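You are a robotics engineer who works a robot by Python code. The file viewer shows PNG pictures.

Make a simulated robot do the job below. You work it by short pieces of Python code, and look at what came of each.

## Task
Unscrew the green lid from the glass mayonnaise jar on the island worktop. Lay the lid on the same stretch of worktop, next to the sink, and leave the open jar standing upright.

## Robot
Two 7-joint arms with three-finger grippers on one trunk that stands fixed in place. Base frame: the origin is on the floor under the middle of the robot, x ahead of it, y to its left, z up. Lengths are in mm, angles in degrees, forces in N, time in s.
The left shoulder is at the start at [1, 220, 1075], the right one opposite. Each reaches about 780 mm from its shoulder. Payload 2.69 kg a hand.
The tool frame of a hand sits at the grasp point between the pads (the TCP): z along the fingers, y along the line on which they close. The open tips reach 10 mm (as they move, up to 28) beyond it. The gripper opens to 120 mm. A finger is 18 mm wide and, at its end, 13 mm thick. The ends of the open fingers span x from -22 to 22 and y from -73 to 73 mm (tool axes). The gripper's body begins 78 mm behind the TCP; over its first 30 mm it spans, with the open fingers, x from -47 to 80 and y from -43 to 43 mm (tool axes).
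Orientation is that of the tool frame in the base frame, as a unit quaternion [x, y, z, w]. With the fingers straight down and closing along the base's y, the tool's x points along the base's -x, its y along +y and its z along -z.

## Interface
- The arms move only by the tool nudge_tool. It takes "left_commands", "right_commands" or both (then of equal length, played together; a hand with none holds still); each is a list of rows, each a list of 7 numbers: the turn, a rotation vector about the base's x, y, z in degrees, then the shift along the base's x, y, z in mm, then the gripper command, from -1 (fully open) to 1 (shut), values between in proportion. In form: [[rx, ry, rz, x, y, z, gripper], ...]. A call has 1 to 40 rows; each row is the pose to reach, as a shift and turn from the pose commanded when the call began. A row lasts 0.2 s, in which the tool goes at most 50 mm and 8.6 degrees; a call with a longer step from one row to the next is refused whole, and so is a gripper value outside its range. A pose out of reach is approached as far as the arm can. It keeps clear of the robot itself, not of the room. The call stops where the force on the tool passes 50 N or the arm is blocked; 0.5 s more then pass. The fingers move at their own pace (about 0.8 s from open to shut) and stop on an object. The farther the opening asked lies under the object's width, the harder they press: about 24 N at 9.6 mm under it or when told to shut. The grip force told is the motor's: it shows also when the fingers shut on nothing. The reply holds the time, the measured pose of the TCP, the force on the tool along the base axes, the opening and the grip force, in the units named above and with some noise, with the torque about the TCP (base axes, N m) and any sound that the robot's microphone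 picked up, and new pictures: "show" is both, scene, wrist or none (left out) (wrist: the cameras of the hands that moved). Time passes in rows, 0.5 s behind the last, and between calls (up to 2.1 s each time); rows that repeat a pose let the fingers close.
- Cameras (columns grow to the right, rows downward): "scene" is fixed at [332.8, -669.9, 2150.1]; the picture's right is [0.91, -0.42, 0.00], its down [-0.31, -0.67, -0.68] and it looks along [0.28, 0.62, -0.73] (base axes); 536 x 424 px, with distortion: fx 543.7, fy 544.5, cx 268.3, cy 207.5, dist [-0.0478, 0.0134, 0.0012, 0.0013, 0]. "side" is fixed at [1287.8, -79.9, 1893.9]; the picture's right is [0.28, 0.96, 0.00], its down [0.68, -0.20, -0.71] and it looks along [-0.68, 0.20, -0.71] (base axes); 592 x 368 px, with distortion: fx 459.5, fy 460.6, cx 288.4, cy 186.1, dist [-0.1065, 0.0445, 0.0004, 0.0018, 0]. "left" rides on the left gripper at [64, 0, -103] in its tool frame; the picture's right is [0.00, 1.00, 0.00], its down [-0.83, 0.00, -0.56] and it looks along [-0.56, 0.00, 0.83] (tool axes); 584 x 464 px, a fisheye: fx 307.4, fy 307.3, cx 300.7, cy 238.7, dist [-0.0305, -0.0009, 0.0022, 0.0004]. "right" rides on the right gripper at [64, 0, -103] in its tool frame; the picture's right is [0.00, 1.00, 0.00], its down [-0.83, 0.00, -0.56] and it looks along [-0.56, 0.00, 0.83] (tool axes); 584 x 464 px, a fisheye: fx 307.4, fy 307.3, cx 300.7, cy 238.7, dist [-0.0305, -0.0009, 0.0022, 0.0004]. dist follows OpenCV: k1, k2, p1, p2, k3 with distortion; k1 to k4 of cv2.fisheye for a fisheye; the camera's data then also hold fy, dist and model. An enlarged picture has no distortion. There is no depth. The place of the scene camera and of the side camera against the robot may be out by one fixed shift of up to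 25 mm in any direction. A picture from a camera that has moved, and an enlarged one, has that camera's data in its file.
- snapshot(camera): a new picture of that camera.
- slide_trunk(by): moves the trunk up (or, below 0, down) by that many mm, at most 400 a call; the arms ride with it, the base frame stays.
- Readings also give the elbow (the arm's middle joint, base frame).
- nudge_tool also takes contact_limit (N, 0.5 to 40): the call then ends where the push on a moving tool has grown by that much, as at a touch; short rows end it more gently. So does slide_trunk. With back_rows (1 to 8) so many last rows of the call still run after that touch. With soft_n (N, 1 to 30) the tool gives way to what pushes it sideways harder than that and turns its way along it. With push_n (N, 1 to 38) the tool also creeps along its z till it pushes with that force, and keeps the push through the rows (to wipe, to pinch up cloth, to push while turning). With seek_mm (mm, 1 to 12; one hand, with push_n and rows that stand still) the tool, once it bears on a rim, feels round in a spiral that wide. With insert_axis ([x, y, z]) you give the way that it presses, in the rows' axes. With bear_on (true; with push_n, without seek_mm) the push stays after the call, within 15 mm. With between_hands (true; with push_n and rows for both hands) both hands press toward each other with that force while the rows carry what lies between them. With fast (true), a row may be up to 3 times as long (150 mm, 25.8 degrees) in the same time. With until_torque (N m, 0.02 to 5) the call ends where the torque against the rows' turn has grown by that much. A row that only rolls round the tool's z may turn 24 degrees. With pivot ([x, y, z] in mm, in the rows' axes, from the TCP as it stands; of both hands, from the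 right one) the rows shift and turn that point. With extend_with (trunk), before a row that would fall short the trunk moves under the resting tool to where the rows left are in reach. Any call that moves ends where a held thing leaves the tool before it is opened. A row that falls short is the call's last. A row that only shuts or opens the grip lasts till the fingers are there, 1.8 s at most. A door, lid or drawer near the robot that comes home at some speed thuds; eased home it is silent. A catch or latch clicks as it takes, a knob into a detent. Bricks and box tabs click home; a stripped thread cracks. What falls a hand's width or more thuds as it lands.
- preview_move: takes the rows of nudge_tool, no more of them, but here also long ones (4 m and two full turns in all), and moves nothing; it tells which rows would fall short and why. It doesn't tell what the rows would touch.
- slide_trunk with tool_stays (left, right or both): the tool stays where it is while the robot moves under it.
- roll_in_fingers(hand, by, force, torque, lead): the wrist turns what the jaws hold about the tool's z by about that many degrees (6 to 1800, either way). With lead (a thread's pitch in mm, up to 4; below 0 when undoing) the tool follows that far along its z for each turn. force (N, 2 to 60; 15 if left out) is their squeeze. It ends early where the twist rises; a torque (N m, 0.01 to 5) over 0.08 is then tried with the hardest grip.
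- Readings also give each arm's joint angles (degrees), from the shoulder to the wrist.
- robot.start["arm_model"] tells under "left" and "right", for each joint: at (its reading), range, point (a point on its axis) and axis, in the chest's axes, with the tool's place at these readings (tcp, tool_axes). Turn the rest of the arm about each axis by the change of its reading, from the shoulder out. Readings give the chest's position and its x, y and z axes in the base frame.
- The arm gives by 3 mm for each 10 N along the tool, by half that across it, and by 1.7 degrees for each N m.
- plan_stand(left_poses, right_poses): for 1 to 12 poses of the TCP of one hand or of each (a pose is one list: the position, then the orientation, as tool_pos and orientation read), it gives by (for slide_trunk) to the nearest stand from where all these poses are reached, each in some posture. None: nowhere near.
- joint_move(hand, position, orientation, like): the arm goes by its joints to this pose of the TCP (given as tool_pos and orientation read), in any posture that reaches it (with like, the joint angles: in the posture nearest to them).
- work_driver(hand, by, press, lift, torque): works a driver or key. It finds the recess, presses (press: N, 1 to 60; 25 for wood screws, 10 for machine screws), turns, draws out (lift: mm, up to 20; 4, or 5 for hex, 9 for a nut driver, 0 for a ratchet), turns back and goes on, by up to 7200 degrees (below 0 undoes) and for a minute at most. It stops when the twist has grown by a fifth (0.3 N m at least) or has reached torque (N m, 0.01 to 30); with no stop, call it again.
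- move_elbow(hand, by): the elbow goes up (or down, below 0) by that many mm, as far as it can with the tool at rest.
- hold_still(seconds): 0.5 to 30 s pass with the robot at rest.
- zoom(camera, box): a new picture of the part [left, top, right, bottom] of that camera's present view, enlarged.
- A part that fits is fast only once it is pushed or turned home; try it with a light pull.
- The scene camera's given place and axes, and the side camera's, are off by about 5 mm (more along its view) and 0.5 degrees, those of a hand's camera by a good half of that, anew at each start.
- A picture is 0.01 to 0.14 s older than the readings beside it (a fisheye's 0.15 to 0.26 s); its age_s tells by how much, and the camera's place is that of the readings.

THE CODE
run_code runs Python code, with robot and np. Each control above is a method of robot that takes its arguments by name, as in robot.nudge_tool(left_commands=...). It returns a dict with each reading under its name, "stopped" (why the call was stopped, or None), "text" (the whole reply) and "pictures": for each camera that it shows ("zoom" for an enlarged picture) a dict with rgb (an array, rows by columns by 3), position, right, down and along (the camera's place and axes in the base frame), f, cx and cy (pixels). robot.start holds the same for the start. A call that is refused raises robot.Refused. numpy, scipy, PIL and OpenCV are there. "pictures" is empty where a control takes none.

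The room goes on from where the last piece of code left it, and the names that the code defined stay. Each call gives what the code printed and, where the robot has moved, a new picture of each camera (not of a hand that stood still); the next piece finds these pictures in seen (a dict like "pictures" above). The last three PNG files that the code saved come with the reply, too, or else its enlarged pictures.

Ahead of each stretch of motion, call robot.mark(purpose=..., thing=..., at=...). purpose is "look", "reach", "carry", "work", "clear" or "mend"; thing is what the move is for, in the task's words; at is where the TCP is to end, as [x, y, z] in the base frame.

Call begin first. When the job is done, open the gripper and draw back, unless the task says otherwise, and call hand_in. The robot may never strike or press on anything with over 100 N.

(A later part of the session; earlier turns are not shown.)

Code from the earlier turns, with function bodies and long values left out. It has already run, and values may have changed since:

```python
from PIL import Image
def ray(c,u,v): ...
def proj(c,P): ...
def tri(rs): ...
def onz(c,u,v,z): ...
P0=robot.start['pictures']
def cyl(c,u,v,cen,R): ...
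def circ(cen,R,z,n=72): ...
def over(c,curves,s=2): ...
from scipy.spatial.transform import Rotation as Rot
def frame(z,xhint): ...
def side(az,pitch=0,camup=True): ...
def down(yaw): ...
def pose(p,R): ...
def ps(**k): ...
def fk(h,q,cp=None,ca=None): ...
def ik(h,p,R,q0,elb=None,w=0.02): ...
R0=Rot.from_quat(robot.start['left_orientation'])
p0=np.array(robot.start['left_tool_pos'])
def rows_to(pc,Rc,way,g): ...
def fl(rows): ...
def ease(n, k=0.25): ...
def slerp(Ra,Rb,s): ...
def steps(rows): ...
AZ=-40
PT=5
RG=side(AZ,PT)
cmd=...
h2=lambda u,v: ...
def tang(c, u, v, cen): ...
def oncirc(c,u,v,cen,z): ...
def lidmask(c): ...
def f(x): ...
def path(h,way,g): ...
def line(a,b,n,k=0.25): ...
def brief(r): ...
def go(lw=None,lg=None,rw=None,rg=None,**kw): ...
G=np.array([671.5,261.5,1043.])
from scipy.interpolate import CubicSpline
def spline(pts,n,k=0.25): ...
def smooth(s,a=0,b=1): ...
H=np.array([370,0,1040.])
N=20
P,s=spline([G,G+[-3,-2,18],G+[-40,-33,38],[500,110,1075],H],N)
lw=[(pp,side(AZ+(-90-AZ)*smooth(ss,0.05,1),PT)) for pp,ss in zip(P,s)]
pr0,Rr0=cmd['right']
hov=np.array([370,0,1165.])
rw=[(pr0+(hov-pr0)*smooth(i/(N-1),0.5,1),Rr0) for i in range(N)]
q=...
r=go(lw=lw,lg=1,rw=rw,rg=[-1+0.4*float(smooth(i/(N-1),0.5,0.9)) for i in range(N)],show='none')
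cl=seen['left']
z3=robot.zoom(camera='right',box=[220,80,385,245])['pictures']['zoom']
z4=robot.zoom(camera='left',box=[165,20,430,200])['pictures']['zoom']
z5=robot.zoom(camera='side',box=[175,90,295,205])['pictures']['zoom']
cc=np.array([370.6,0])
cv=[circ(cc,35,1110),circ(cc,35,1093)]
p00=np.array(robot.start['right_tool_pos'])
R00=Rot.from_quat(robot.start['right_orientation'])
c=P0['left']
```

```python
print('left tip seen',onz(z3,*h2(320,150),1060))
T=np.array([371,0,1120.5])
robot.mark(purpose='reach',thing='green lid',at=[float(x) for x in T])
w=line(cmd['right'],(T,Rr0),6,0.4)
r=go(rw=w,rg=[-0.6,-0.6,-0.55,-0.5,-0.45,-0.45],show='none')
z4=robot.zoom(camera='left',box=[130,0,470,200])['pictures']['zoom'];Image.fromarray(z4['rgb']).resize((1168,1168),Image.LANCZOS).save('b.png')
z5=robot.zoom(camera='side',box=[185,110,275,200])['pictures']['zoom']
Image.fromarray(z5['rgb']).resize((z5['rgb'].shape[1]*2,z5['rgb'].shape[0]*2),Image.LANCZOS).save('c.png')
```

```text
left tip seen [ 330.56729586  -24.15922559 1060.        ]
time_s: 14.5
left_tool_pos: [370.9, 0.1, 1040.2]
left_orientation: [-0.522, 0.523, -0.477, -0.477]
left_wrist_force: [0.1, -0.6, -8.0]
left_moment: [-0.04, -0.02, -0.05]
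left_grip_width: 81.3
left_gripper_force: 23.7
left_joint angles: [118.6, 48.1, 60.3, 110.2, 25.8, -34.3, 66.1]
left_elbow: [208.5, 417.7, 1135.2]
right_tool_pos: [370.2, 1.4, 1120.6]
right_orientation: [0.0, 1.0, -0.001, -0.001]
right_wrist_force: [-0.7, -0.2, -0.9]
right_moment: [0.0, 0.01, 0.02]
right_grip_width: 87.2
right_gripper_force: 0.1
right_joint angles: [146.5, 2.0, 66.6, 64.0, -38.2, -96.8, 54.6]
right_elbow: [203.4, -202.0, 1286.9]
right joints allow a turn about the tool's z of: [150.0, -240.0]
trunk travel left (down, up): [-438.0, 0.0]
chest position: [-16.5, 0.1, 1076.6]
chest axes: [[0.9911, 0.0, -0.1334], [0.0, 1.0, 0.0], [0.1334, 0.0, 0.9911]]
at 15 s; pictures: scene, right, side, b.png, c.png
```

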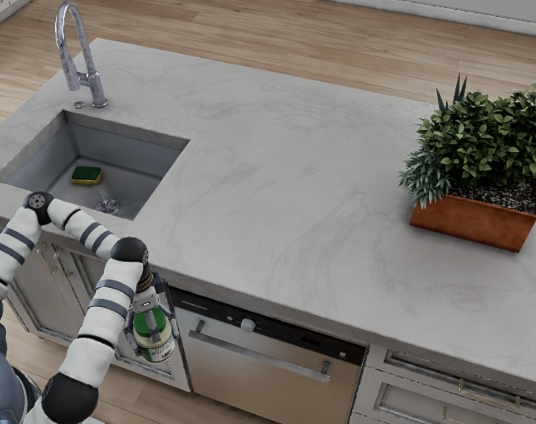

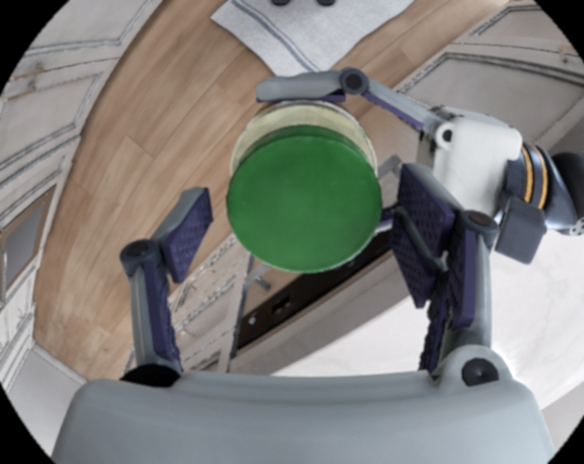

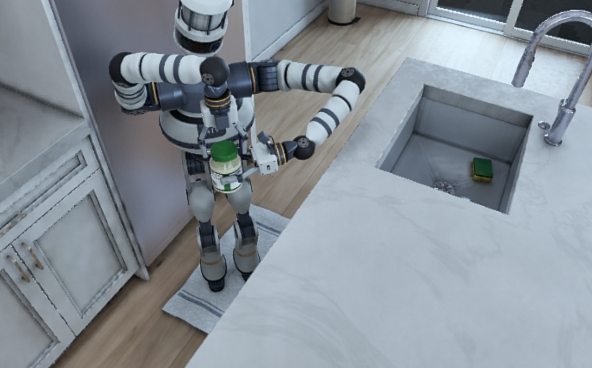

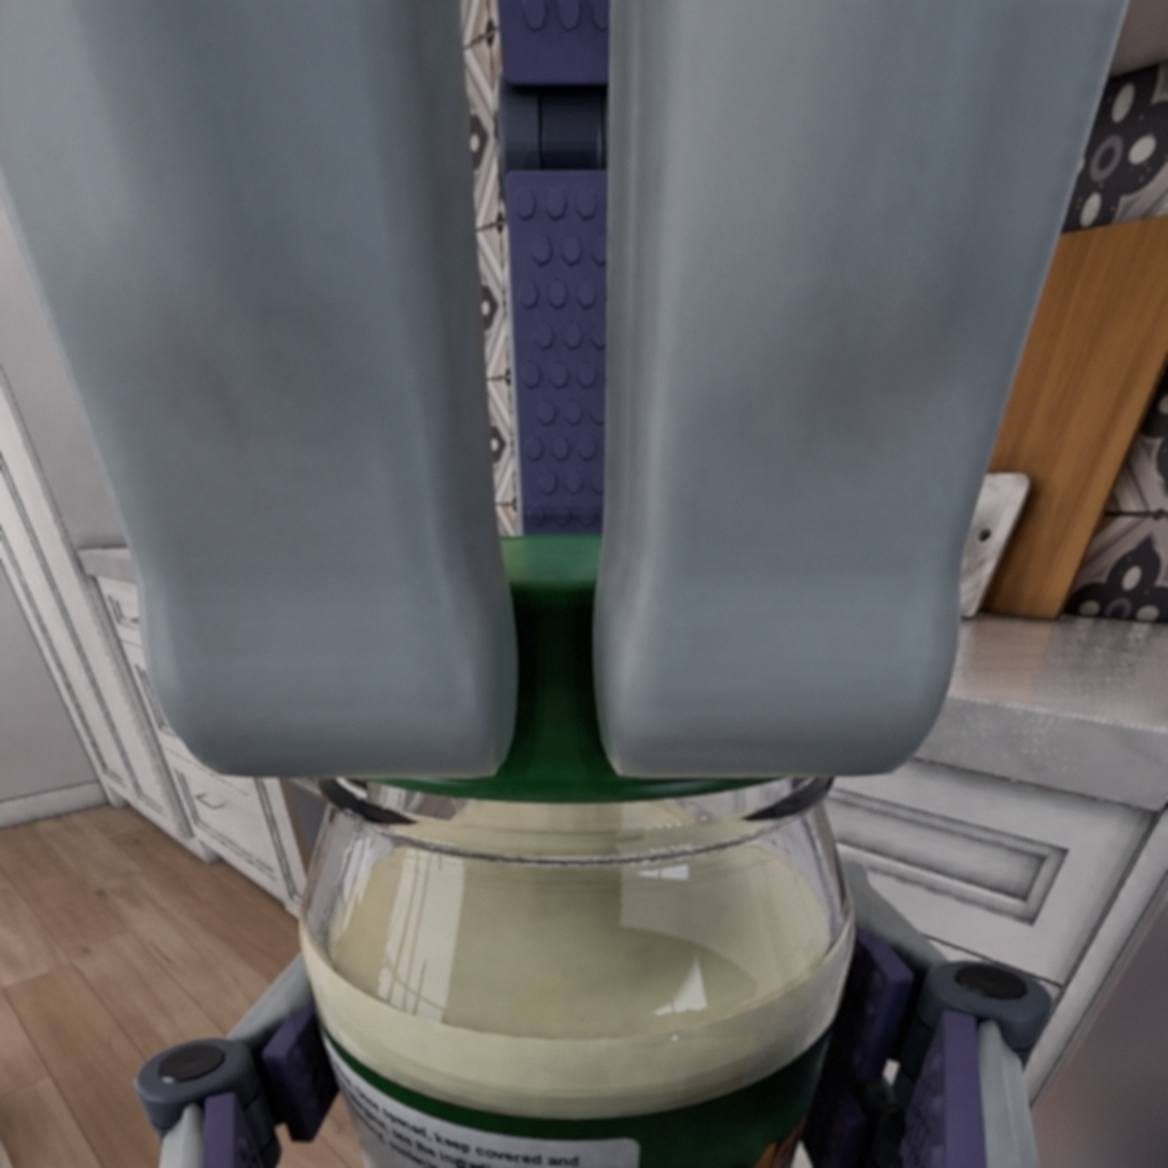

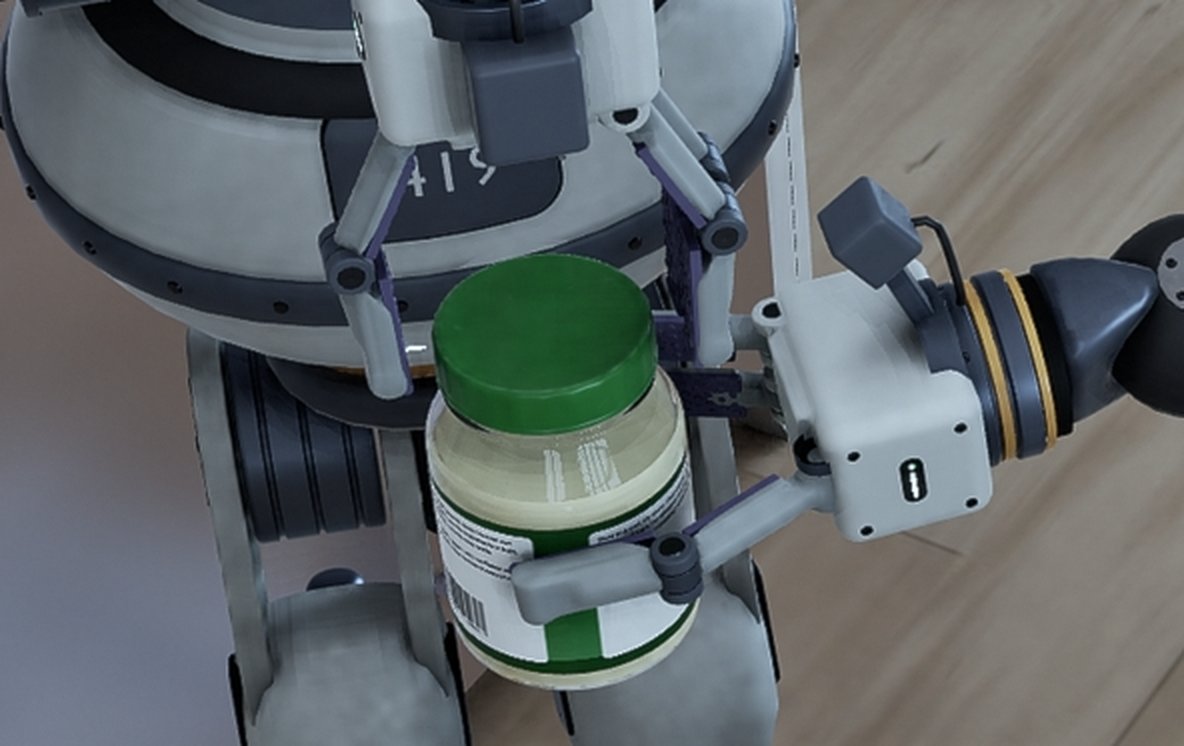

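```python
T=np.array([371.2,-0.8,1119.5])
robot.mark(purpose='reach',thing='green lid',at=[float(x) for x in T])
r=go(rw=[(T,Rr0)]*3,rg=[-0.3,1,1])
robot.mark(purpose='work',thing='green lid',at=[float(x) for x in T])
r=robot.roll_in_fingers(hand='right',by=-90,force=35,torque=2.0,lead=-3);print(r['text'])
```

```text
time_s: 16.2
left_tool_pos: [370.8, -1.4, 1039.5]
left_orientation: [-0.522, 0.523, -0.477, -0.476]
left_wrist_force: [-0.3, -1.5, -8.8]
left_mean force: [-0.04, -1.43, -9.27]
left_moment: [0.07, -0.01, 0.0]
left_grip_width: 81.3
left_gripper_force: 23.7
left_joint angles: [118.7, 48.0, 60.2, 110.2, 25.7, -34.2, 66.2]
left_elbow: [207.3, 420.9, 1136.5]
right_tool_pos: [370.8, 0.1, 1119.6]
right_orientation: [0.0, 1.0, 0.002, -0.001]
right_wrist_force: [0.2, 2.3, 0.9]
right_mean force: [0.49, 1.87, 1.11]
right_moment: [0.07, -0.01, -0.01]
right_grip_width: 70.9
right_gripper_force: 23.8
right_joint angles: [146.5, 2.3, 66.6, 64.2, -38.1, -96.6, 54.5]
right_elbow: [204.6, -204.8, 1286.0]
right joints allow a turn about the tool's z of: [150.0, -240.0]
trunk travel left (down, up): [-438.0, 0.0]
chest position: [-16.6, 0.1, 1076.6]
chest axes: [[0.9911, 0.0, -0.1332], [0.0, 1.0, 0.0], [0.1332, 0.0, 0.9911]]
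time_s: 22.9
left_tool_pos: [370.2, -0.5, 1039.8]
left_orientation: [0.522, -0.522, 0.478, 0.476]
left_wrist_force: [0.0, -0.4, -8.7]
left_mean force: [-0.02, -0.26, -8.94]
left_moment: [0.01, -0.03, 0.01]
left_grip_width: 81.3
left_gripper_force: 24.1
left_joint angles: [118.2, 48.0, 60.2, 110.1, 25.8, -34.5, 66.0]
left_elbow: [206.8, 421.0, 1137.8]
right_tool_pos: [370.3, 1.4, 1121.6]
right_orientation: [0.708, -0.706, -0.001, 0.001]
right_wrist_force: [1.0, -0.3, 0.1]
right_mean force: [0.31, 0.21, -0.18]
right_moment: [-0.01, 0.01, 0.02]
right_grip_width: 86.8
right_gripper_force: 0.1
right_joint angles: [148.6, 0.7, 62.1, 63.6, -34.0, -95.3, -38.0]
right_elbow: [196.3, -198.4, 1293.1]
trunk travel left (down, up): [-438.0, 0.0]
chest position: [-17.5, -0.3, 1076.8]
chest axes: [[0.9918, 0.0, -0.1281], [0.0, 1.0, 0.0], [0.1281, 0.0, 0.9918]]
fingers rolled: -90.0
strokes: 2
at 23 s; pictures: scene, right, side
```

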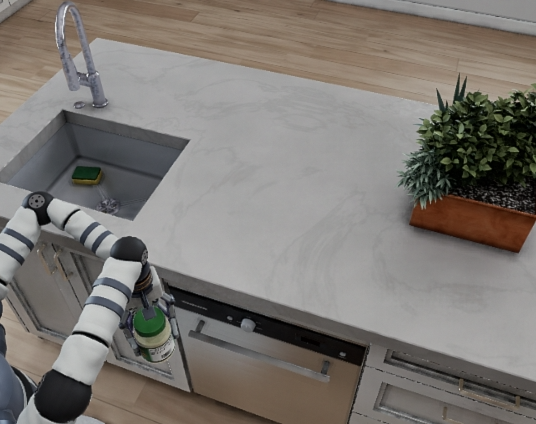

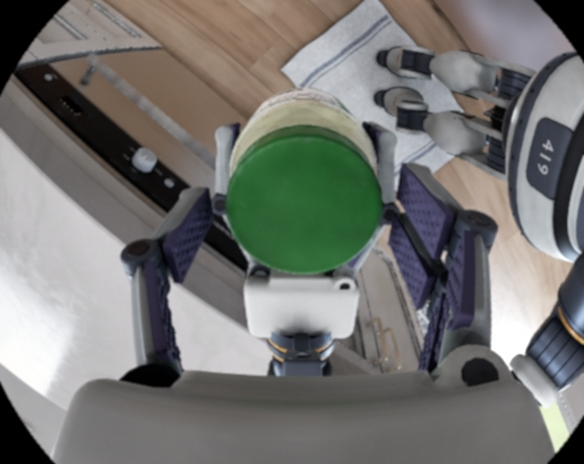

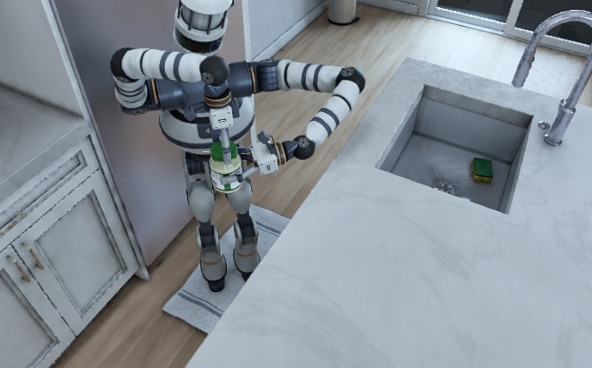

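```python
c=robot.snapshot(camera='left')['pictures']['left']
Image.fromarray(np.hstack([cl['rgb'],c['rgb']])).save('a.png')
z6=robot.zoom(camera='left',box=[165,20,430,200])['pictures']['zoom'];over(z6,cv).save('b.png')
z7=robot.zoom(camera='right',box=[215,110,395,290])['pictures']['zoom'];Image.fromarray(z7['rgb']).resize((1168,1168),Image.LANCZOS).save('c.png')
```

```text
at 23 s; pictures: a.png, b.png, c.png
```

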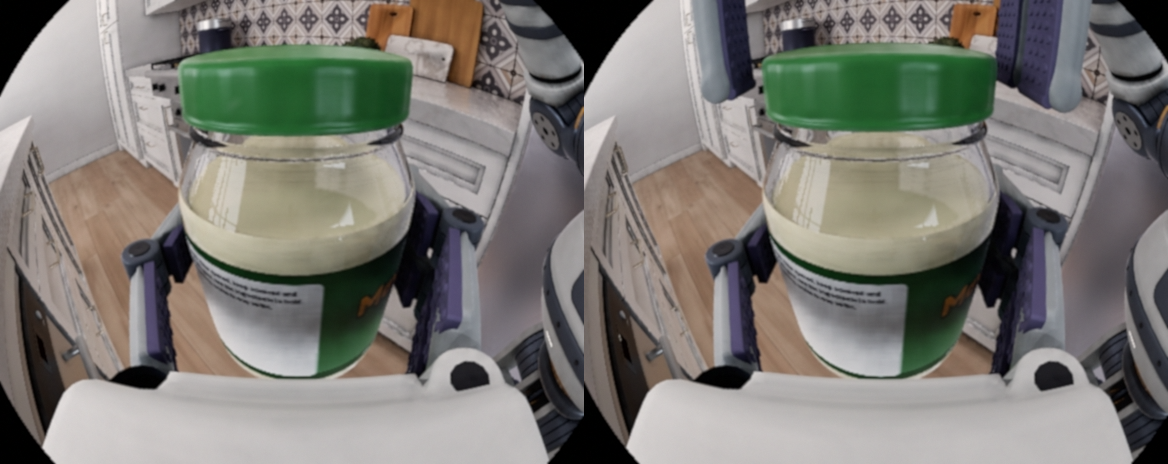

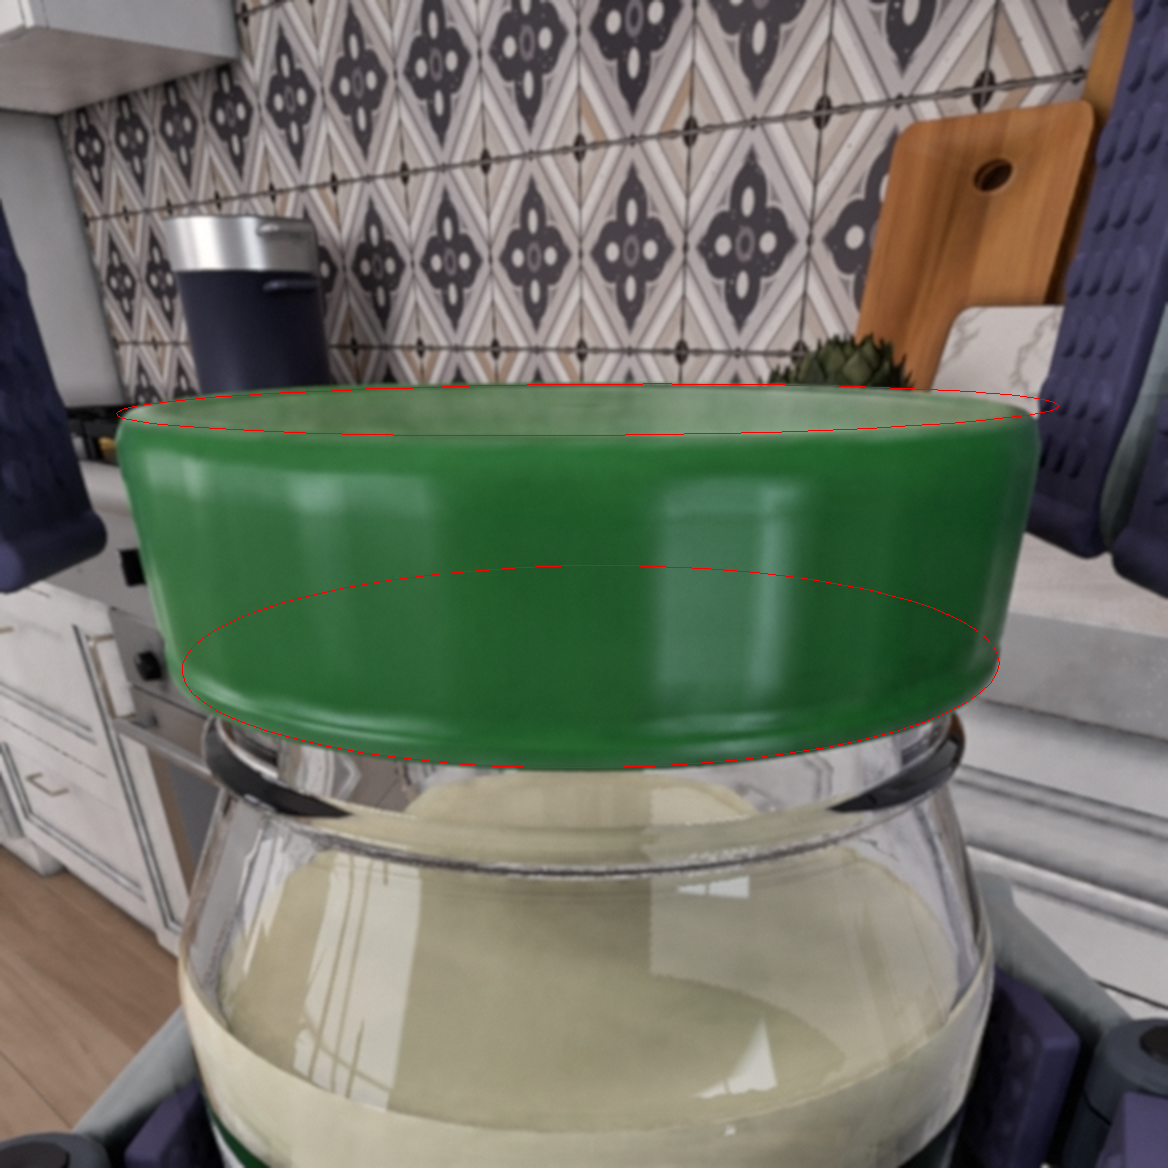

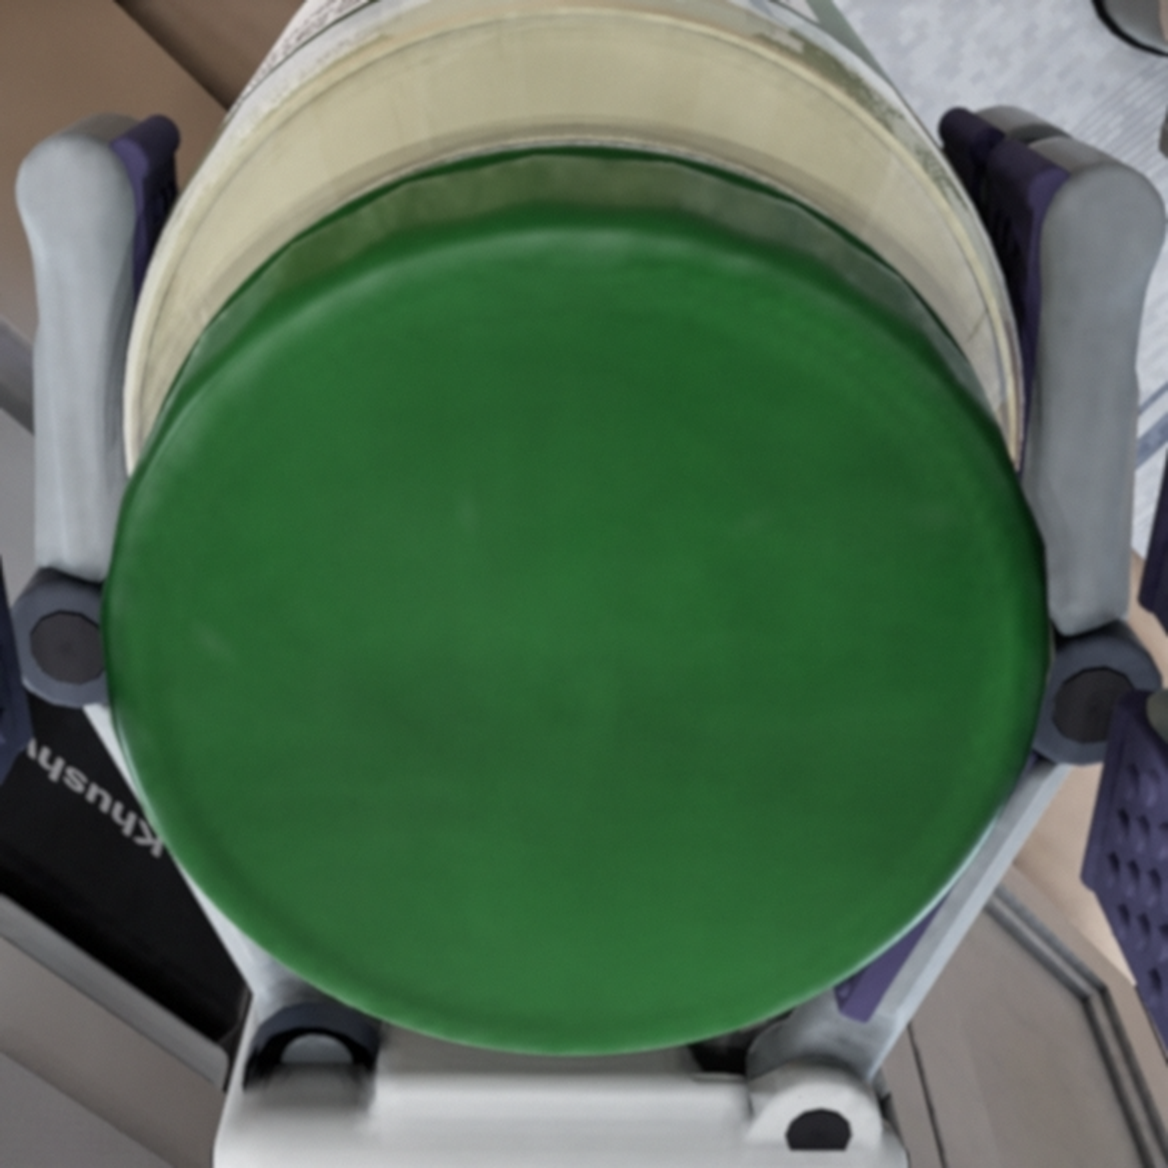

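```python
robot.mark(purpose='work',thing='green lid',at=[371.,0.,1128.])
r=robot.roll_in_fingers(hand='right',by=-720,force=22,torque=1.5,lead=-4);print(r['text'])
z6=robot.zoom(camera='left',box=[130,0,470,200])['pictures']['zoom'];Image.fromarray(z6['rgb']).resize((876,876),Image.LANCZOS).save('b.png')
z5=robot.zoom(camera='side',box=[185,110,275,200])['pictures']['zoom']
Image.fromarray(z5['rgb']).resize((z5['rgb'].shape[1]*2,z5['rgb'].shape[0]*2),Image.LANCZOS).save('c.png')
```

```text
time_s: 43.2
left_tool_pos: [370.6, -0.5, 1040.2]
left_orientation: [0.522, -0.522, 0.478, 0.476]
left_wrist_force: [0.7, 0.2, -8.8]
left_moment: [-0.07, -0.01, 0.0]
left_grip_width: 81.3
left_gripper_force: 23.5
left_joint angles: [118.3, 48.0, 60.2, 110.0, 25.8, -34.5, 66.1]
left_elbow: [206.8, 421.0, 1137.8]
right_tool_pos: [369.2, 0.5, 1129.8]
right_orientation: [0.939, 0.345, -0.002, 0.002]
right_wrist_force: [-0.6, 0.9, -1.0]
right_moment: [0.01, -0.06, 0.0]
right_grip_width: 70.3
right_gripper_force: 23.5
right_joint angles: [142.0, 2.6, 75.6, 61.3, -45.5, -102.4, -162.5]
right_elbow: [212.6, -208.7, 1277.6]
trunk travel left (down, up): [-437.0, 1.0]
chest position: [-17.5, -0.3, 1076.8]
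chest axes: [[0.9917, 0.0, -0.1282], [0.0, 1.0, 0.0], [0.1282, 0.0, 0.9917]]
fingers rolled: -310.0
strokes: 3
stopped: it has come off its thread and is still held
at 43 s; pictures: scene, right, side, b.png, c.png
```

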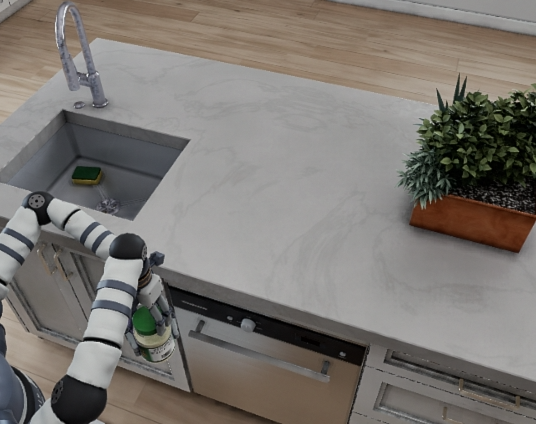

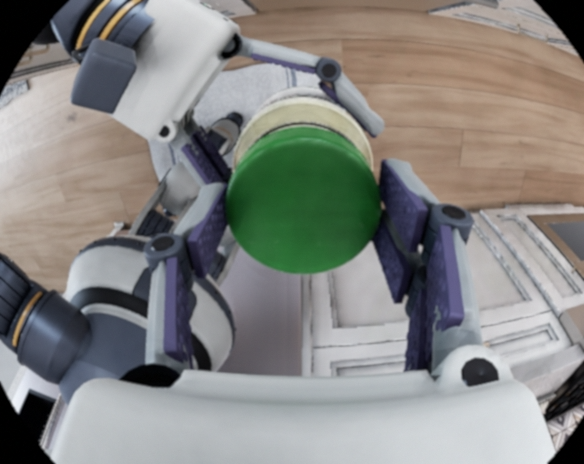

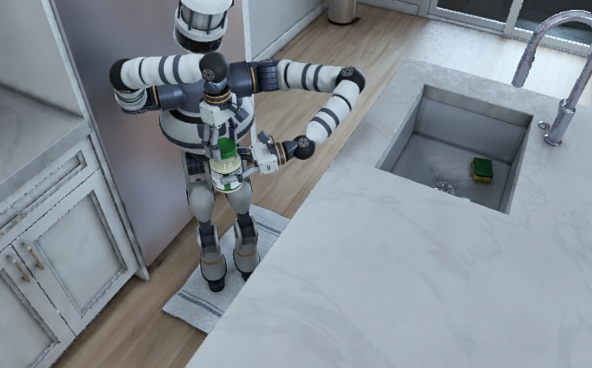

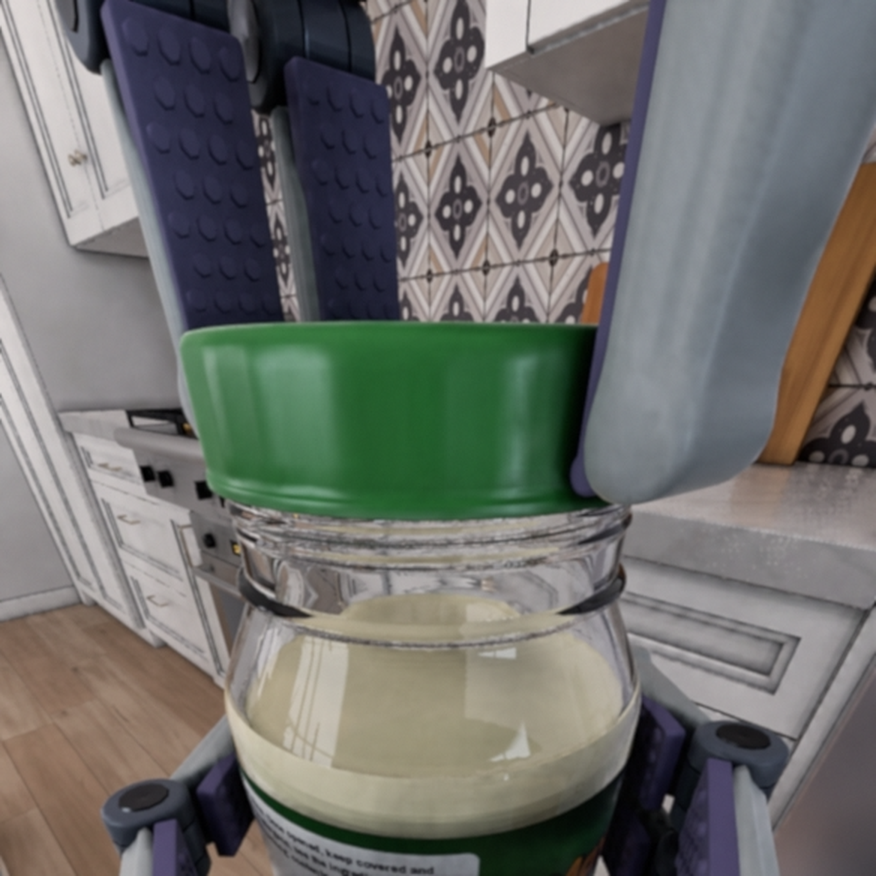

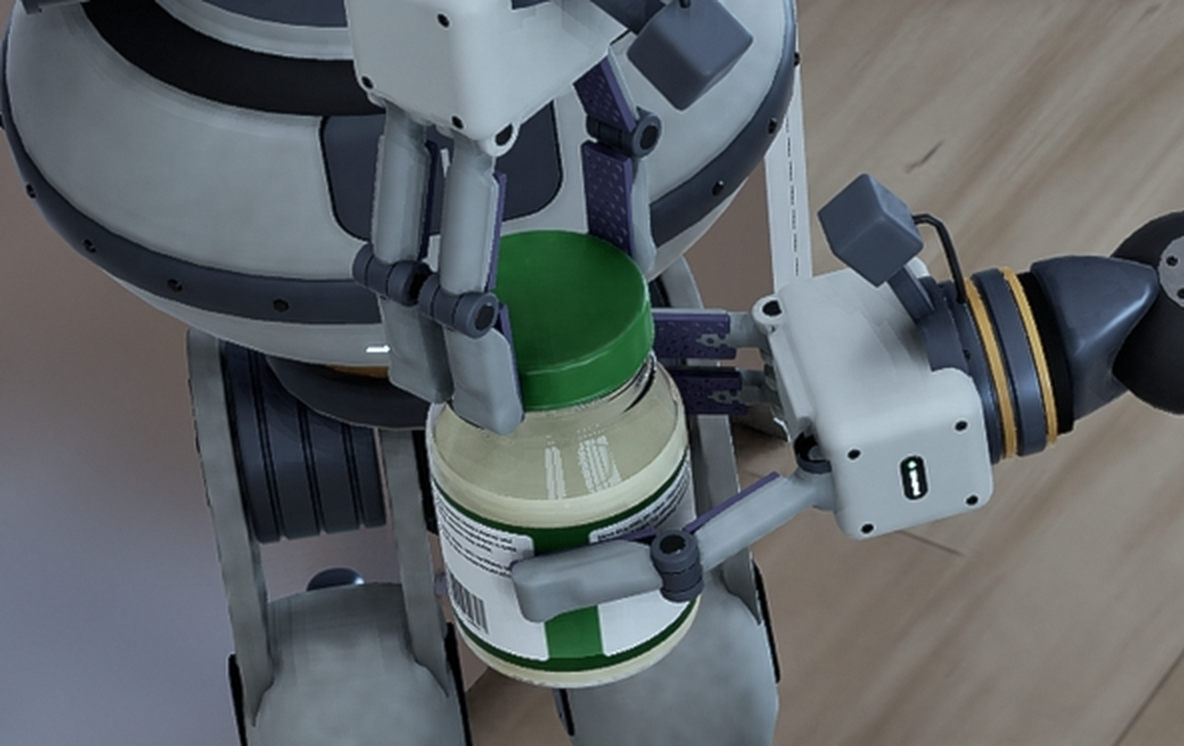

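```python
cmd['right']=(np.array(r['right_tool_pos']),Rot.from_quat(r['right_orientation']))
qr=np.array(r['right_joint angles']);ql=np.array(r['left_joint angles'])
pa,Ra=cmd['right']
def chk(h,way,q,every=3):
    for i,(pp,R) in enumerate(way):
        q,er,pts=ik(h,pp,R,q)
        if i%every==every-1 or i==len(way)-1: print('  ',q.round(0),round(er,1),'elb',pts[3].round(0),'wr',pts[5].round(0))
    return q
for name,Rh in (('x+',frame([0,1,0],[1,0,0])),('x-',frame([0,1,0],[-1,0,0])),('x+ az80',frame([.17,.98,0],[1,0,0]))):
    print(name,np.degrees((Rh*Ra.inv()).magnitude()))
    w=line((pa+[0,0,30],Ra),(np.array([420,80,1140.]),Rh),18)
    chk('right',w,qr)
    print(robot.preview_move(right_commands=path('right',[(pa+[0,0,30],Ra)]+w,1))['text'])
```

```text
x+ 97.04751942745817
   [ 141.    3.   78.   53.  -41. -104. -163.] 0.0 elb [ 217. -208. 1272.] wr [ 386.  -23. 1376.]
   [ 135.   11.   81.   59.  -35.  -92. -157.] 0.0 elb [ 233. -250. 1252.] wr [ 411.  -72. 1350.]
   [ 128.   20.   85.   68.  -29.  -76. -153.] 0.0 elb [ 245. -294. 1220.] wr [ 427. -114. 1304.]
   [ 119.   28.   89.   79.  -24.  -58. -152.] 0.0 elb [ 252. -331. 1177.] wr [ 432. -140. 1243.]
   [ 107.   32.   95.   88.  -18.  -40. -156.] 0.0 elb [ 258. -351. 1123.] wr [ 426. -145. 1175.]
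   [  99.   33.   99.   92.  -15.  -32. -160.] 0.0 elb [ 261. -353. 1090.] wr [ 420. -140. 1140.]
every row is in reach
x- 151.93807083823597
   [ 145.    6.   79.   68.  -50.  -95. -170.] 0.0 elb [ 200. -226. 1290.] wr [ 337.   -8. 1374.]
   [ 129.   19.  103.   92.  -80.  -87. -172.] 0.0 elb [ 238. -288. 1234.] wr [ 289.  -45. 1340.]
   [ 150.   29.   71.  116.  -90.  -38. -172.] 18.5 elb [ 169. -341. 1283.] wr [ 257.  -86. 1264.]
   [ 154.   29.   51.  115. -118.    3. -172.] 0.0 elb [ 162. -345. 1286.] wr [ 309. -129. 1216.]
   [ 122.   36.   74.  103. -160.   17. -172.] 0.0 elb [ 232. -371. 1174.] wr [ 377. -144. 1160.]
   [ 120.   31.   74.   90. -164.   34. -172.] 26.0 elb [ 247. -347. 1172.] wr [ 419. -139. 1167.]
right hand would fall short: row 8, 9, 10, 11, 12, 13, 14, 15, 16, 17, 18, 19 (row 8: joint 7 at its end (1 is at the shoulder); short by 4.0 mm and 6.0 degrees; another posture of the arm reaches the last pose; with extend_with the robot looks for a place from which the rows are in reach)
x+ az80 100.59069608302285
   [ 141.    4.   78.   55.  -42. -103. -161.] 0.0 elb [ 216. -211. 1274.] wr [ 383.  -25. 1376.]
   [ 136.   13.   81.   63.  -36.  -88. -154.] 0.0 elb [ 228. -260. 1255.] wr [ 401.  -75. 1350.]
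   [ 130.   23.   84.   75.  -32.  -69. -148.] 0.0 elb [ 236. -310. 1225.] wr [ 408. -117. 1303.]
   [ 122.   32.   86.   88.  -28.  -48. -145.] 0.0 elb [ 240. -349. 1185.] wr [ 404. -142. 1242.]
   [ 110.   36.   91.   98.  -25.  -26. -147.] 0.0 elb [ 246. -369. 1134.] wr [ 391. -145. 1174.]
   [ 102.   36.   96.  102.  -23.  -15. -150.] 0.0 elb [ 251. -370. 1101.] wr [ 382. -137. 1140.]
every row is in reach
at 43 s; pictures: scene, side
```

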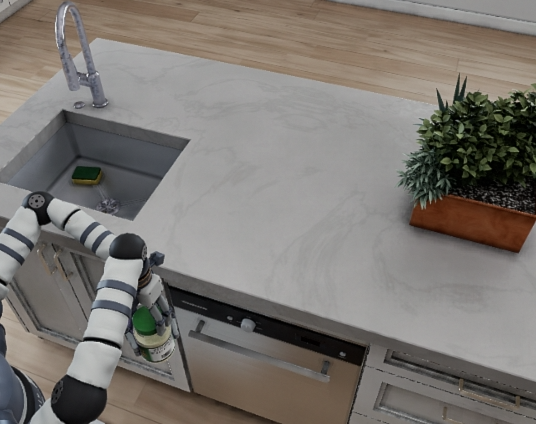

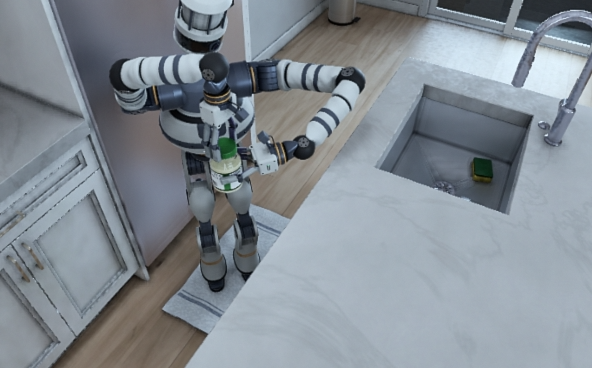

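```python
up=pa+[0,0,34]
robot.mark(purpose='carry',thing='green lid',at=[float(x) for x in up])
r=go(rw=line(cmd['right'],(up,Ra),6,0.4),rg=1,contact_limit=8)
c=robot.snapshot(camera='left')['pictures']['left'];Image.fromarray(c['rgb']).save('a.png')
N=20
Gd=G+[0,0,7]
P,s=spline([H,[500,110,1075],G+[-40,-33,38],G+[-3,-2,20],Gd],N)
lw=[(pp,side(-90+(AZ+90)*smooth(ss,0.0,0.95),PT)) for pp,ss in zip(P,s)]
print(P.round(0));print(robot.preview_move(left_commands=path('left',lw,1))['text'])
```

```text
time_s: 45.2
left_tool_pos: [370.6, -0.5, 1040.3]
left_orientation: [-0.522, 0.522, -0.478, -0.476]
left_wrist_force: [-0.4, -0.6, -8.4]
left_moment: [-0.03, 0.03, -0.04]
left_grip_width: 81.3
left_gripper_force: 24.0
left_joint angles: [118.3, 48.0, 60.2, 110.0, 25.8, -34.5, 66.1]
left_elbow: [206.8, 421.0, 1137.8]
right_tool_pos: [371.0, 2.3, 1164.8]
right_orientation: [0.939, 0.345, -0.003, 0.001]
right_wrist_force: [-0.8, 0.8, 0.1]
right_moment: [-0.02, 0.0, 0.05]
right_grip_width: 70.3
right_gripper_force: 23.4
right_joint angles: [143.8, -1.3, 76.0, 50.6, -44.5, -108.9, -166.5]
right_elbow: [206.5, -186.8, 1279.8]
right joints allow a turn about the tool's z of: [360.0, -10.0]
trunk travel left (down, up): [-437.0, 1.0]
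chest position: [-17.5, -0.3, 1076.8]
chest axes: [[0.9918, 0.0, -0.1282], [0.0, 1.0, 0.0], [0.1282, 0.0, 0.9918]]
[[ 375.    4. 1042.]
 [ 383.   11. 1044.]
 [ 396.   21. 1048.]
 [ 412.   35. 1053.]
 [ 431.   51. 1059.]
 [ 450.   67. 1064.]
 [ 469.   83. 1068.]
 [ 488.  100. 1073.]
 [ 507.  116. 1076.]
 [ 526.  133. 1079.]
 [ 545.  150. 1082.]
 [ 563.  167. 1083.]
 [ 582.  184. 1084.]
 [ 601.  201. 1084.]
 [ 620.  218. 1083.]
 [ 639.  235. 1079.]
 [ 655.  249. 1074.]
 [ 666.  258. 1066.]
 [ 671.  261. 1056.]
 [ 672.  262. 1050.]]
every row is in reach
at 45 s; pictures: scene, right, side, a.png
```

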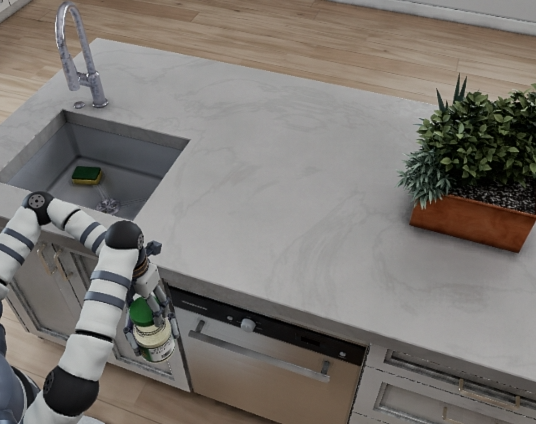

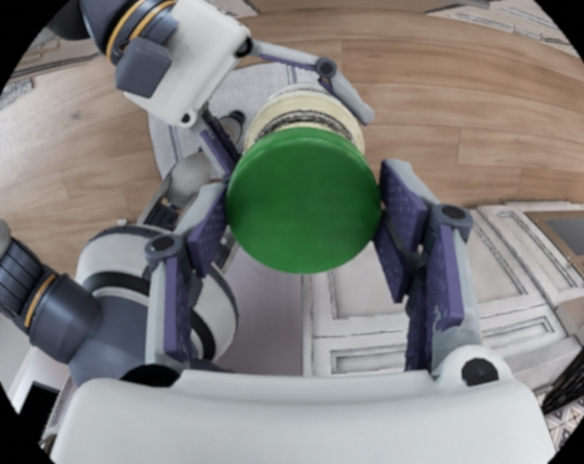

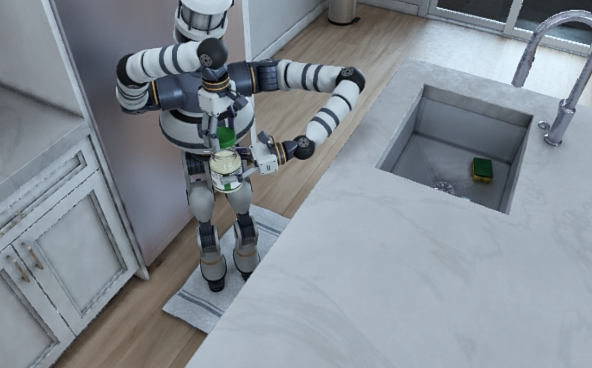

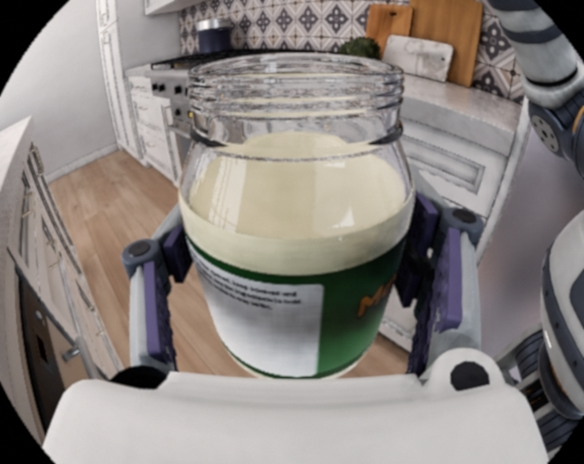

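```python
robot.mark(purpose='carry',thing='open mayonnaise jar',at=[float(x) for x in G])
r=go(lw=lw,lg=1)
if not r['stopped']:
    r=go(lw=[(G+[0,0,z],RG) for z in (4,2,0.5,-1,-2)],lg=1,contact_limit=6)
```

```text
time_s: 49.8
left_tool_pos: [672.1, 261.7, 1050.9]
left_orientation: [0.695, -0.252, 0.633, 0.23]
left_wrist_force: [0.2, 0.7, -8.3]
left_moment: [-0.01, 0.0, 0.01]
left_grip_width: 81.3
left_gripper_force: 23.8
left_joint angles: [111.2, 39.9, 54.2, 48.7, 33.4, -37.5, 76.9]
left_elbow: [238.3, 390.5, 1117.2]
right_tool_pos: [371.1, 2.5, 1164.7]
right_orientation: [0.939, 0.345, -0.002, 0.002]
right_wrist_force: [0.2, 0.0, -0.2]
right_moment: [-0.01, 0.01, 0.01]
right_grip_width: 70.3
right_gripper_force: 24.1
right_joint angles: [143.8, -1.2, 76.0, 50.7, -44.5, -108.9, -166.5]
right_elbow: [206.5, -186.8, 1279.8]
left joints allow a turn about the tool's z of: [280.0, -100.0]
trunk travel left (down, up): [-437.0, 1.0]
chest position: [-17.4, -0.1, 1076.8]
chest axes: [[0.9918, 0.0, -0.1282], [0.0, 1.0, -0.0002], [0.1282, 0.0002, 0.9918]]
time_s: 51.0
left_tool_pos: [672.4, 261.5, 1042.5]
left_orientation: [0.694, -0.253, 0.634, 0.23]
left_wrist_force: [0.4, 1.1, -5.4]
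left_moment: [-0.01, -0.12, 0.07]
left_grip_width: 81.3
left_gripper_force: 24.6
left_joint angles: [110.1, 40.0, 54.9, 48.8, 33.9, -37.3, 75.5]
left_elbow: [235.6, 389.3, 1109.5]
right_tool_pos: [371.1, 2.5, 1164.7]
right_orientation: [0.939, 0.345, -0.002, 0.002]
right_wrist_force: [-0.2, -0.2, 0.2]
right_moment: [0.01, 0.0, -0.02]
right_grip_width: 70.3
right_gripper_force: 23.6
right_joint angles: [143.8, -1.2, 76.0, 50.7, -44.5, -108.9, -166.5]
right_elbow: [206.5, -186.8, 1279.8]
left joints allow a turn about the tool's z of: [280.0, -100.0]
trunk travel left (down, up): [-437.0, 1.0]
chest position: [-17.5, -0.1, 1076.9]
chest axes: [[0.9918, 0.0, -0.1278], [0.0, 1.0, -0.0002], [0.1278, 0.0002, 0.9918]]
at 51 s; pictures: scene, left, side
```

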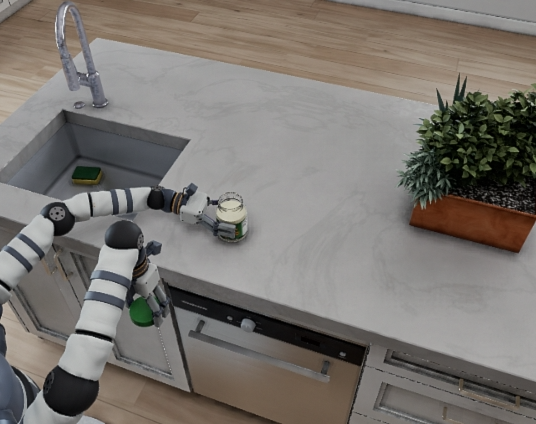

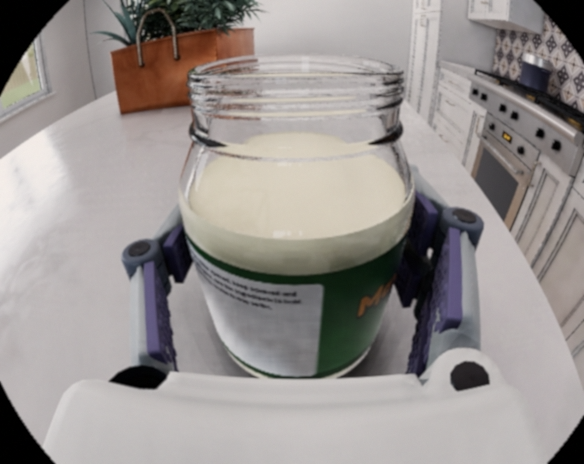

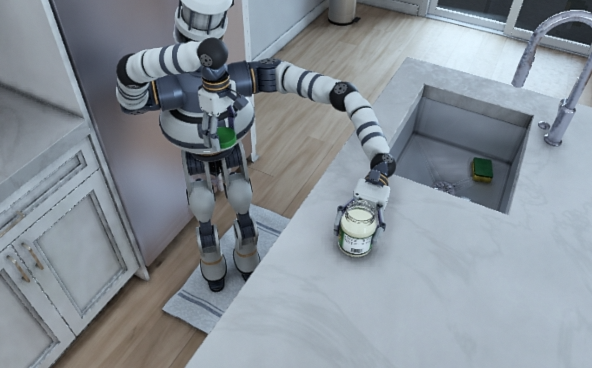

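```python
RH=np.array([420,80,1140.]);RRH=frame([0,1,0],[1,0,0]);RLH=side(-90,0)
preL=RH+[0,95,0]
N=20
a=cmd['left'][0];bk=-RG.apply([0,0,1])
P,s=spline([a,a+bk*45+[0,0,3],a+bk*95+[-8,-6,14],[490,268,1110],preL+[3,22,-1],preL],N)
lw=[(pp,slerp(RG,RLH,float(smooth(ss,0.22,0.92)))) for pp,ss in zip(P,s)]
lg=[-1+0.4*float(smooth(ss,0.5,0.85)) for ss in s]
rw=line(cmd['right'],(RH,RRH),17)+[(RH,RRH)]*3
hand=np.array([[x,y,z] for x in(-22,22) for y in(-73,-60,60,73) for z in(15,-20,-45)]+[[x,y,-78] for x in(-47,80) for y in(-43,0,43)])
for (pp,R),(pq,Rq) in zip(lw,rw):
    W=pp+R.apply(hand);lid=pq+Rq.apply([0,0,20])
    print(pp.round(0),'jar gap',round(np.linalg.norm(W[:,:2]-[672,261],axis=1).min()-42),'low',round(W[:,2].min()),'lid dist',round(np.linalg.norm(W-lid,axis=1).min()))
print(steps(path('left',lw,lg)),steps(path('right',rw,1)))
chk('left',lw,np.array(r['left_joint angles']))
print(robot.preview_move(left_commands=path('left',lw,lg),right_commands=path('right',rw,1))['text'])
```

```text
[ 667.  265. 1042.] jar gap 18 low 1002 lid dist 328
[ 660.  271. 1043.] jar gap 18 low 1003 lid dist 324
[ 650.  280. 1045.] jar gap 19 low 1005 lid dist 317
[ 636.  291. 1048.] jar gap 25 low 1008 lid dist 309
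[ 620.  305. 1053.] jar gap 37 low 1013 lid dist 300
[ 602.  314. 1059.] jar gap 48 low 1019 lid dist 287
[ 582.  316. 1067.] jar gap 53 low 1026 lid dist 267
[ 563.  312. 1075.] jar gap 55 low 1034 lid dist 243
[ 545.  304. 1084.] jar gap 54 low 1042 lid dist 218
[ 528.  295. 1092.] jar gap 52 low 1049 lid dist 195
[ 511.  284. 1100.] jar gap 55 low 1056 lid dist 174
[ 495.  272. 1108.] jar gap 62 low 1063 lid dist 157
[ 480.  260. 1115.] jar gap 76 low 1069 lid dist 143
[ 464.  246. 1122.] jar gap 93 low 1075 lid dist 132
[ 450.  232. 1128.] jar gap 109 low 1081 lid dist 121
[ 436.  217. 1134.] jar gap 122 low 1087 lid dist 112
[ 426.  202. 1138.] jar gap 132 low 1091 lid dist 105
[ 421.  190. 1140.] jar gap 138 low 1093 lid dist 98
[ 420.  180. 1140.] jar gap 141 low 1093 lid dist 91
[ 420.  175. 1140.] jar gap 142 low 1093 lid dist 88
(np.float64(6.5), np.float64(21.3)) (np.float64(6.9), np.float64(7.0))
   [112.  46.  54.  56.  33. -36.  74.] 0.0 elb [ 216.  414. 1117.] wr [ 481.  421. 1064.]
   [121.  57.  51.  69.  29. -36.  75.] 0.0 elb [ 169.  453. 1129.] wr [ 435.  456. 1078.]
   [128.  63.  47.  74.  22. -48.  80.] 0.0 elb [ 141.  469. 1138.] wr [ 409.  477. 1099.]
   [128.  59.  48.  68.  21. -69.  83.] 0.0 elb [ 154.  460. 1143.] wr [ 422.  480. 1115.]
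   [127.  56.  50.  68.  21. -81.  84.] 0.0 elb [ 166.  449. 1150.] wr [ 436.  452. 1129.]
   [131.  58.  51.  80.  21. -75.  84.] 0.0 elb [ 155.  455. 1158.] wr [ 421.  410. 1140.]
   [132.  57.  51.  82.  21. -72.  83.] 0.0 elb [ 157.  453. 1160.] wr [ 420.  395. 1140.]
every row is in reach
at 51 s; pictures: scene, side
```

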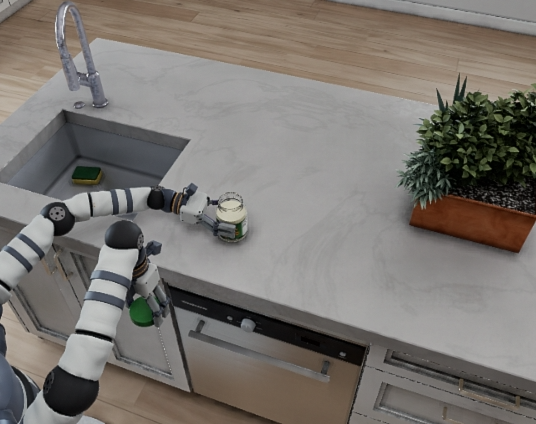

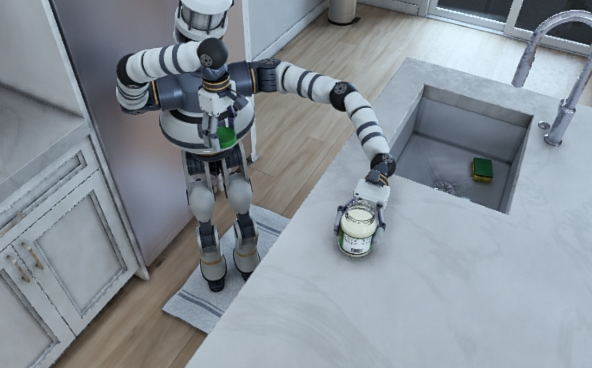

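```python
robot.mark(purpose='clear',thing='open mayonnaise jar',at=[float(x) for x in a])
r=go(lw=[cmd['left']],lg=-1)
if r['left_grip_width']>110:
    robot.mark(purpose='reach',thing='green lid',at=[float(x) for x in preL])
    r=go(lw=lw,lg=lg,rw=rw,rg=1)
z8=robot.zoom(camera='left',box=[200,70,400,270])['pictures']['zoom']
def circY(c,R,y,n=72):
    a=np.linspace(0,2*np.pi,n);return np.stack([c[0]+R*np.cos(a),np.full(n,y),c[2]+R*np.sin(a)],1)
pr=np.array(r['right_tool_pos'])
over(z8,[circY(pr,35,pr[1]+28.3),circY(pr,35,pr[1]+10.5)]).save('a.png')
z5=robot.zoom(camera='side',box=[205,100,325,200])['pictures']['zoom']
Image.fromarray(z5['rgb']).resize((z5['rgb'].shape[1]*2,z5['rgb'].shape[0]*2),Image.LANCZOS).save('c.png')
```

```text
time_s: 52.0
left_tool_pos: [670.7, 260.8, 1042.0]
left_orientation: [0.694, -0.253, 0.634, 0.23]
left_wrist_force: [0.5, 1.0, 0.4]
left_mean force: [0.4, 0.37, -0.41]
left_moment: [0.0, -0.01, 0.0]
left_grip_width: 119.9
left_gripper_force: 0.1
left_joint angles: [109.8, 40.1, 55.1, 48.9, 34.0, -37.3, 75.2]
left_elbow: [238.1, 390.6, 1110.8]
right_tool_pos: [369.2, 1.2, 1164.0]
right_orientation: [0.939, 0.345, -0.003, 0.001]
right_wrist_force: [-0.6, -1.1, -0.6]
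right_mean force: [0.08, -0.03, 0.03]
right_moment: [-0.01, 0.0, 0.0]
right_grip_width: 70.3
right_gripper_force: 23.9
right_joint angles: [143.7, -1.2, 76.0, 50.8, -44.5, -108.8, -166.5]
right_elbow: [207.0, -187.6, 1281.9]
left joints allow a turn about the tool's z of: [280.0, -100.0]
trunk travel left (down, up): [-437.0, 1.0]
chest position: [-17.9, -0.9, 1077.3]
chest axes: [[0.9918, 0.0, -0.1275], [0.0, 1.0, 0.0], [0.1275, 0.0, 0.9918]]
time_s: 56.5
left_tool_pos: [419.5, 176.0, 1140.4]
left_orientation: [-0.5, 0.501, -0.5, -0.499]
left_wrist_force: [0.6, 1.0, 0.8]
left_moment: [0.0, 0.0, 0.03]
left_grip_width: 96.0
left_gripper_force: 0.0
left_joint angles: [131.2, 57.4, 51.5, 82.4, 20.4, -72.1, 83.8]
left_elbow: [154.8, 455.3, 1159.2]
right_tool_pos: [421.5, 81.4, 1141.4]
right_orientation: [-0.707, 0.0, 0.002, 0.707]
right_wrist_force: [-0.4, -0.2, -0.7]
right_moment: [0.01, 0.0, 0.02]
right_grip_width: 70.3
right_gripper_force: 23.6
right_joint angles: [99.0, 32.3, 99.8, 91.2, -15.2, -32.6, -159.8]
right_elbow: [260.9, -353.5, 1090.5]
left joints allow a turn about the tool's z of: [280.0, -110.0]
right joints allow a turn about the tool's z of: [360.0, -40.0]
trunk travel left (down, up): [-437.0, 1.0]
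chest position: [-19.5, 0.6, 1077.6]
chest axes: [[0.9924, 0.0, -0.1228], [0.0, 1.0, 0.0], [0.1228, 0.0, 0.9924]]
at 56 s; pictures: scene, right, left, side, a.png, c.png
```

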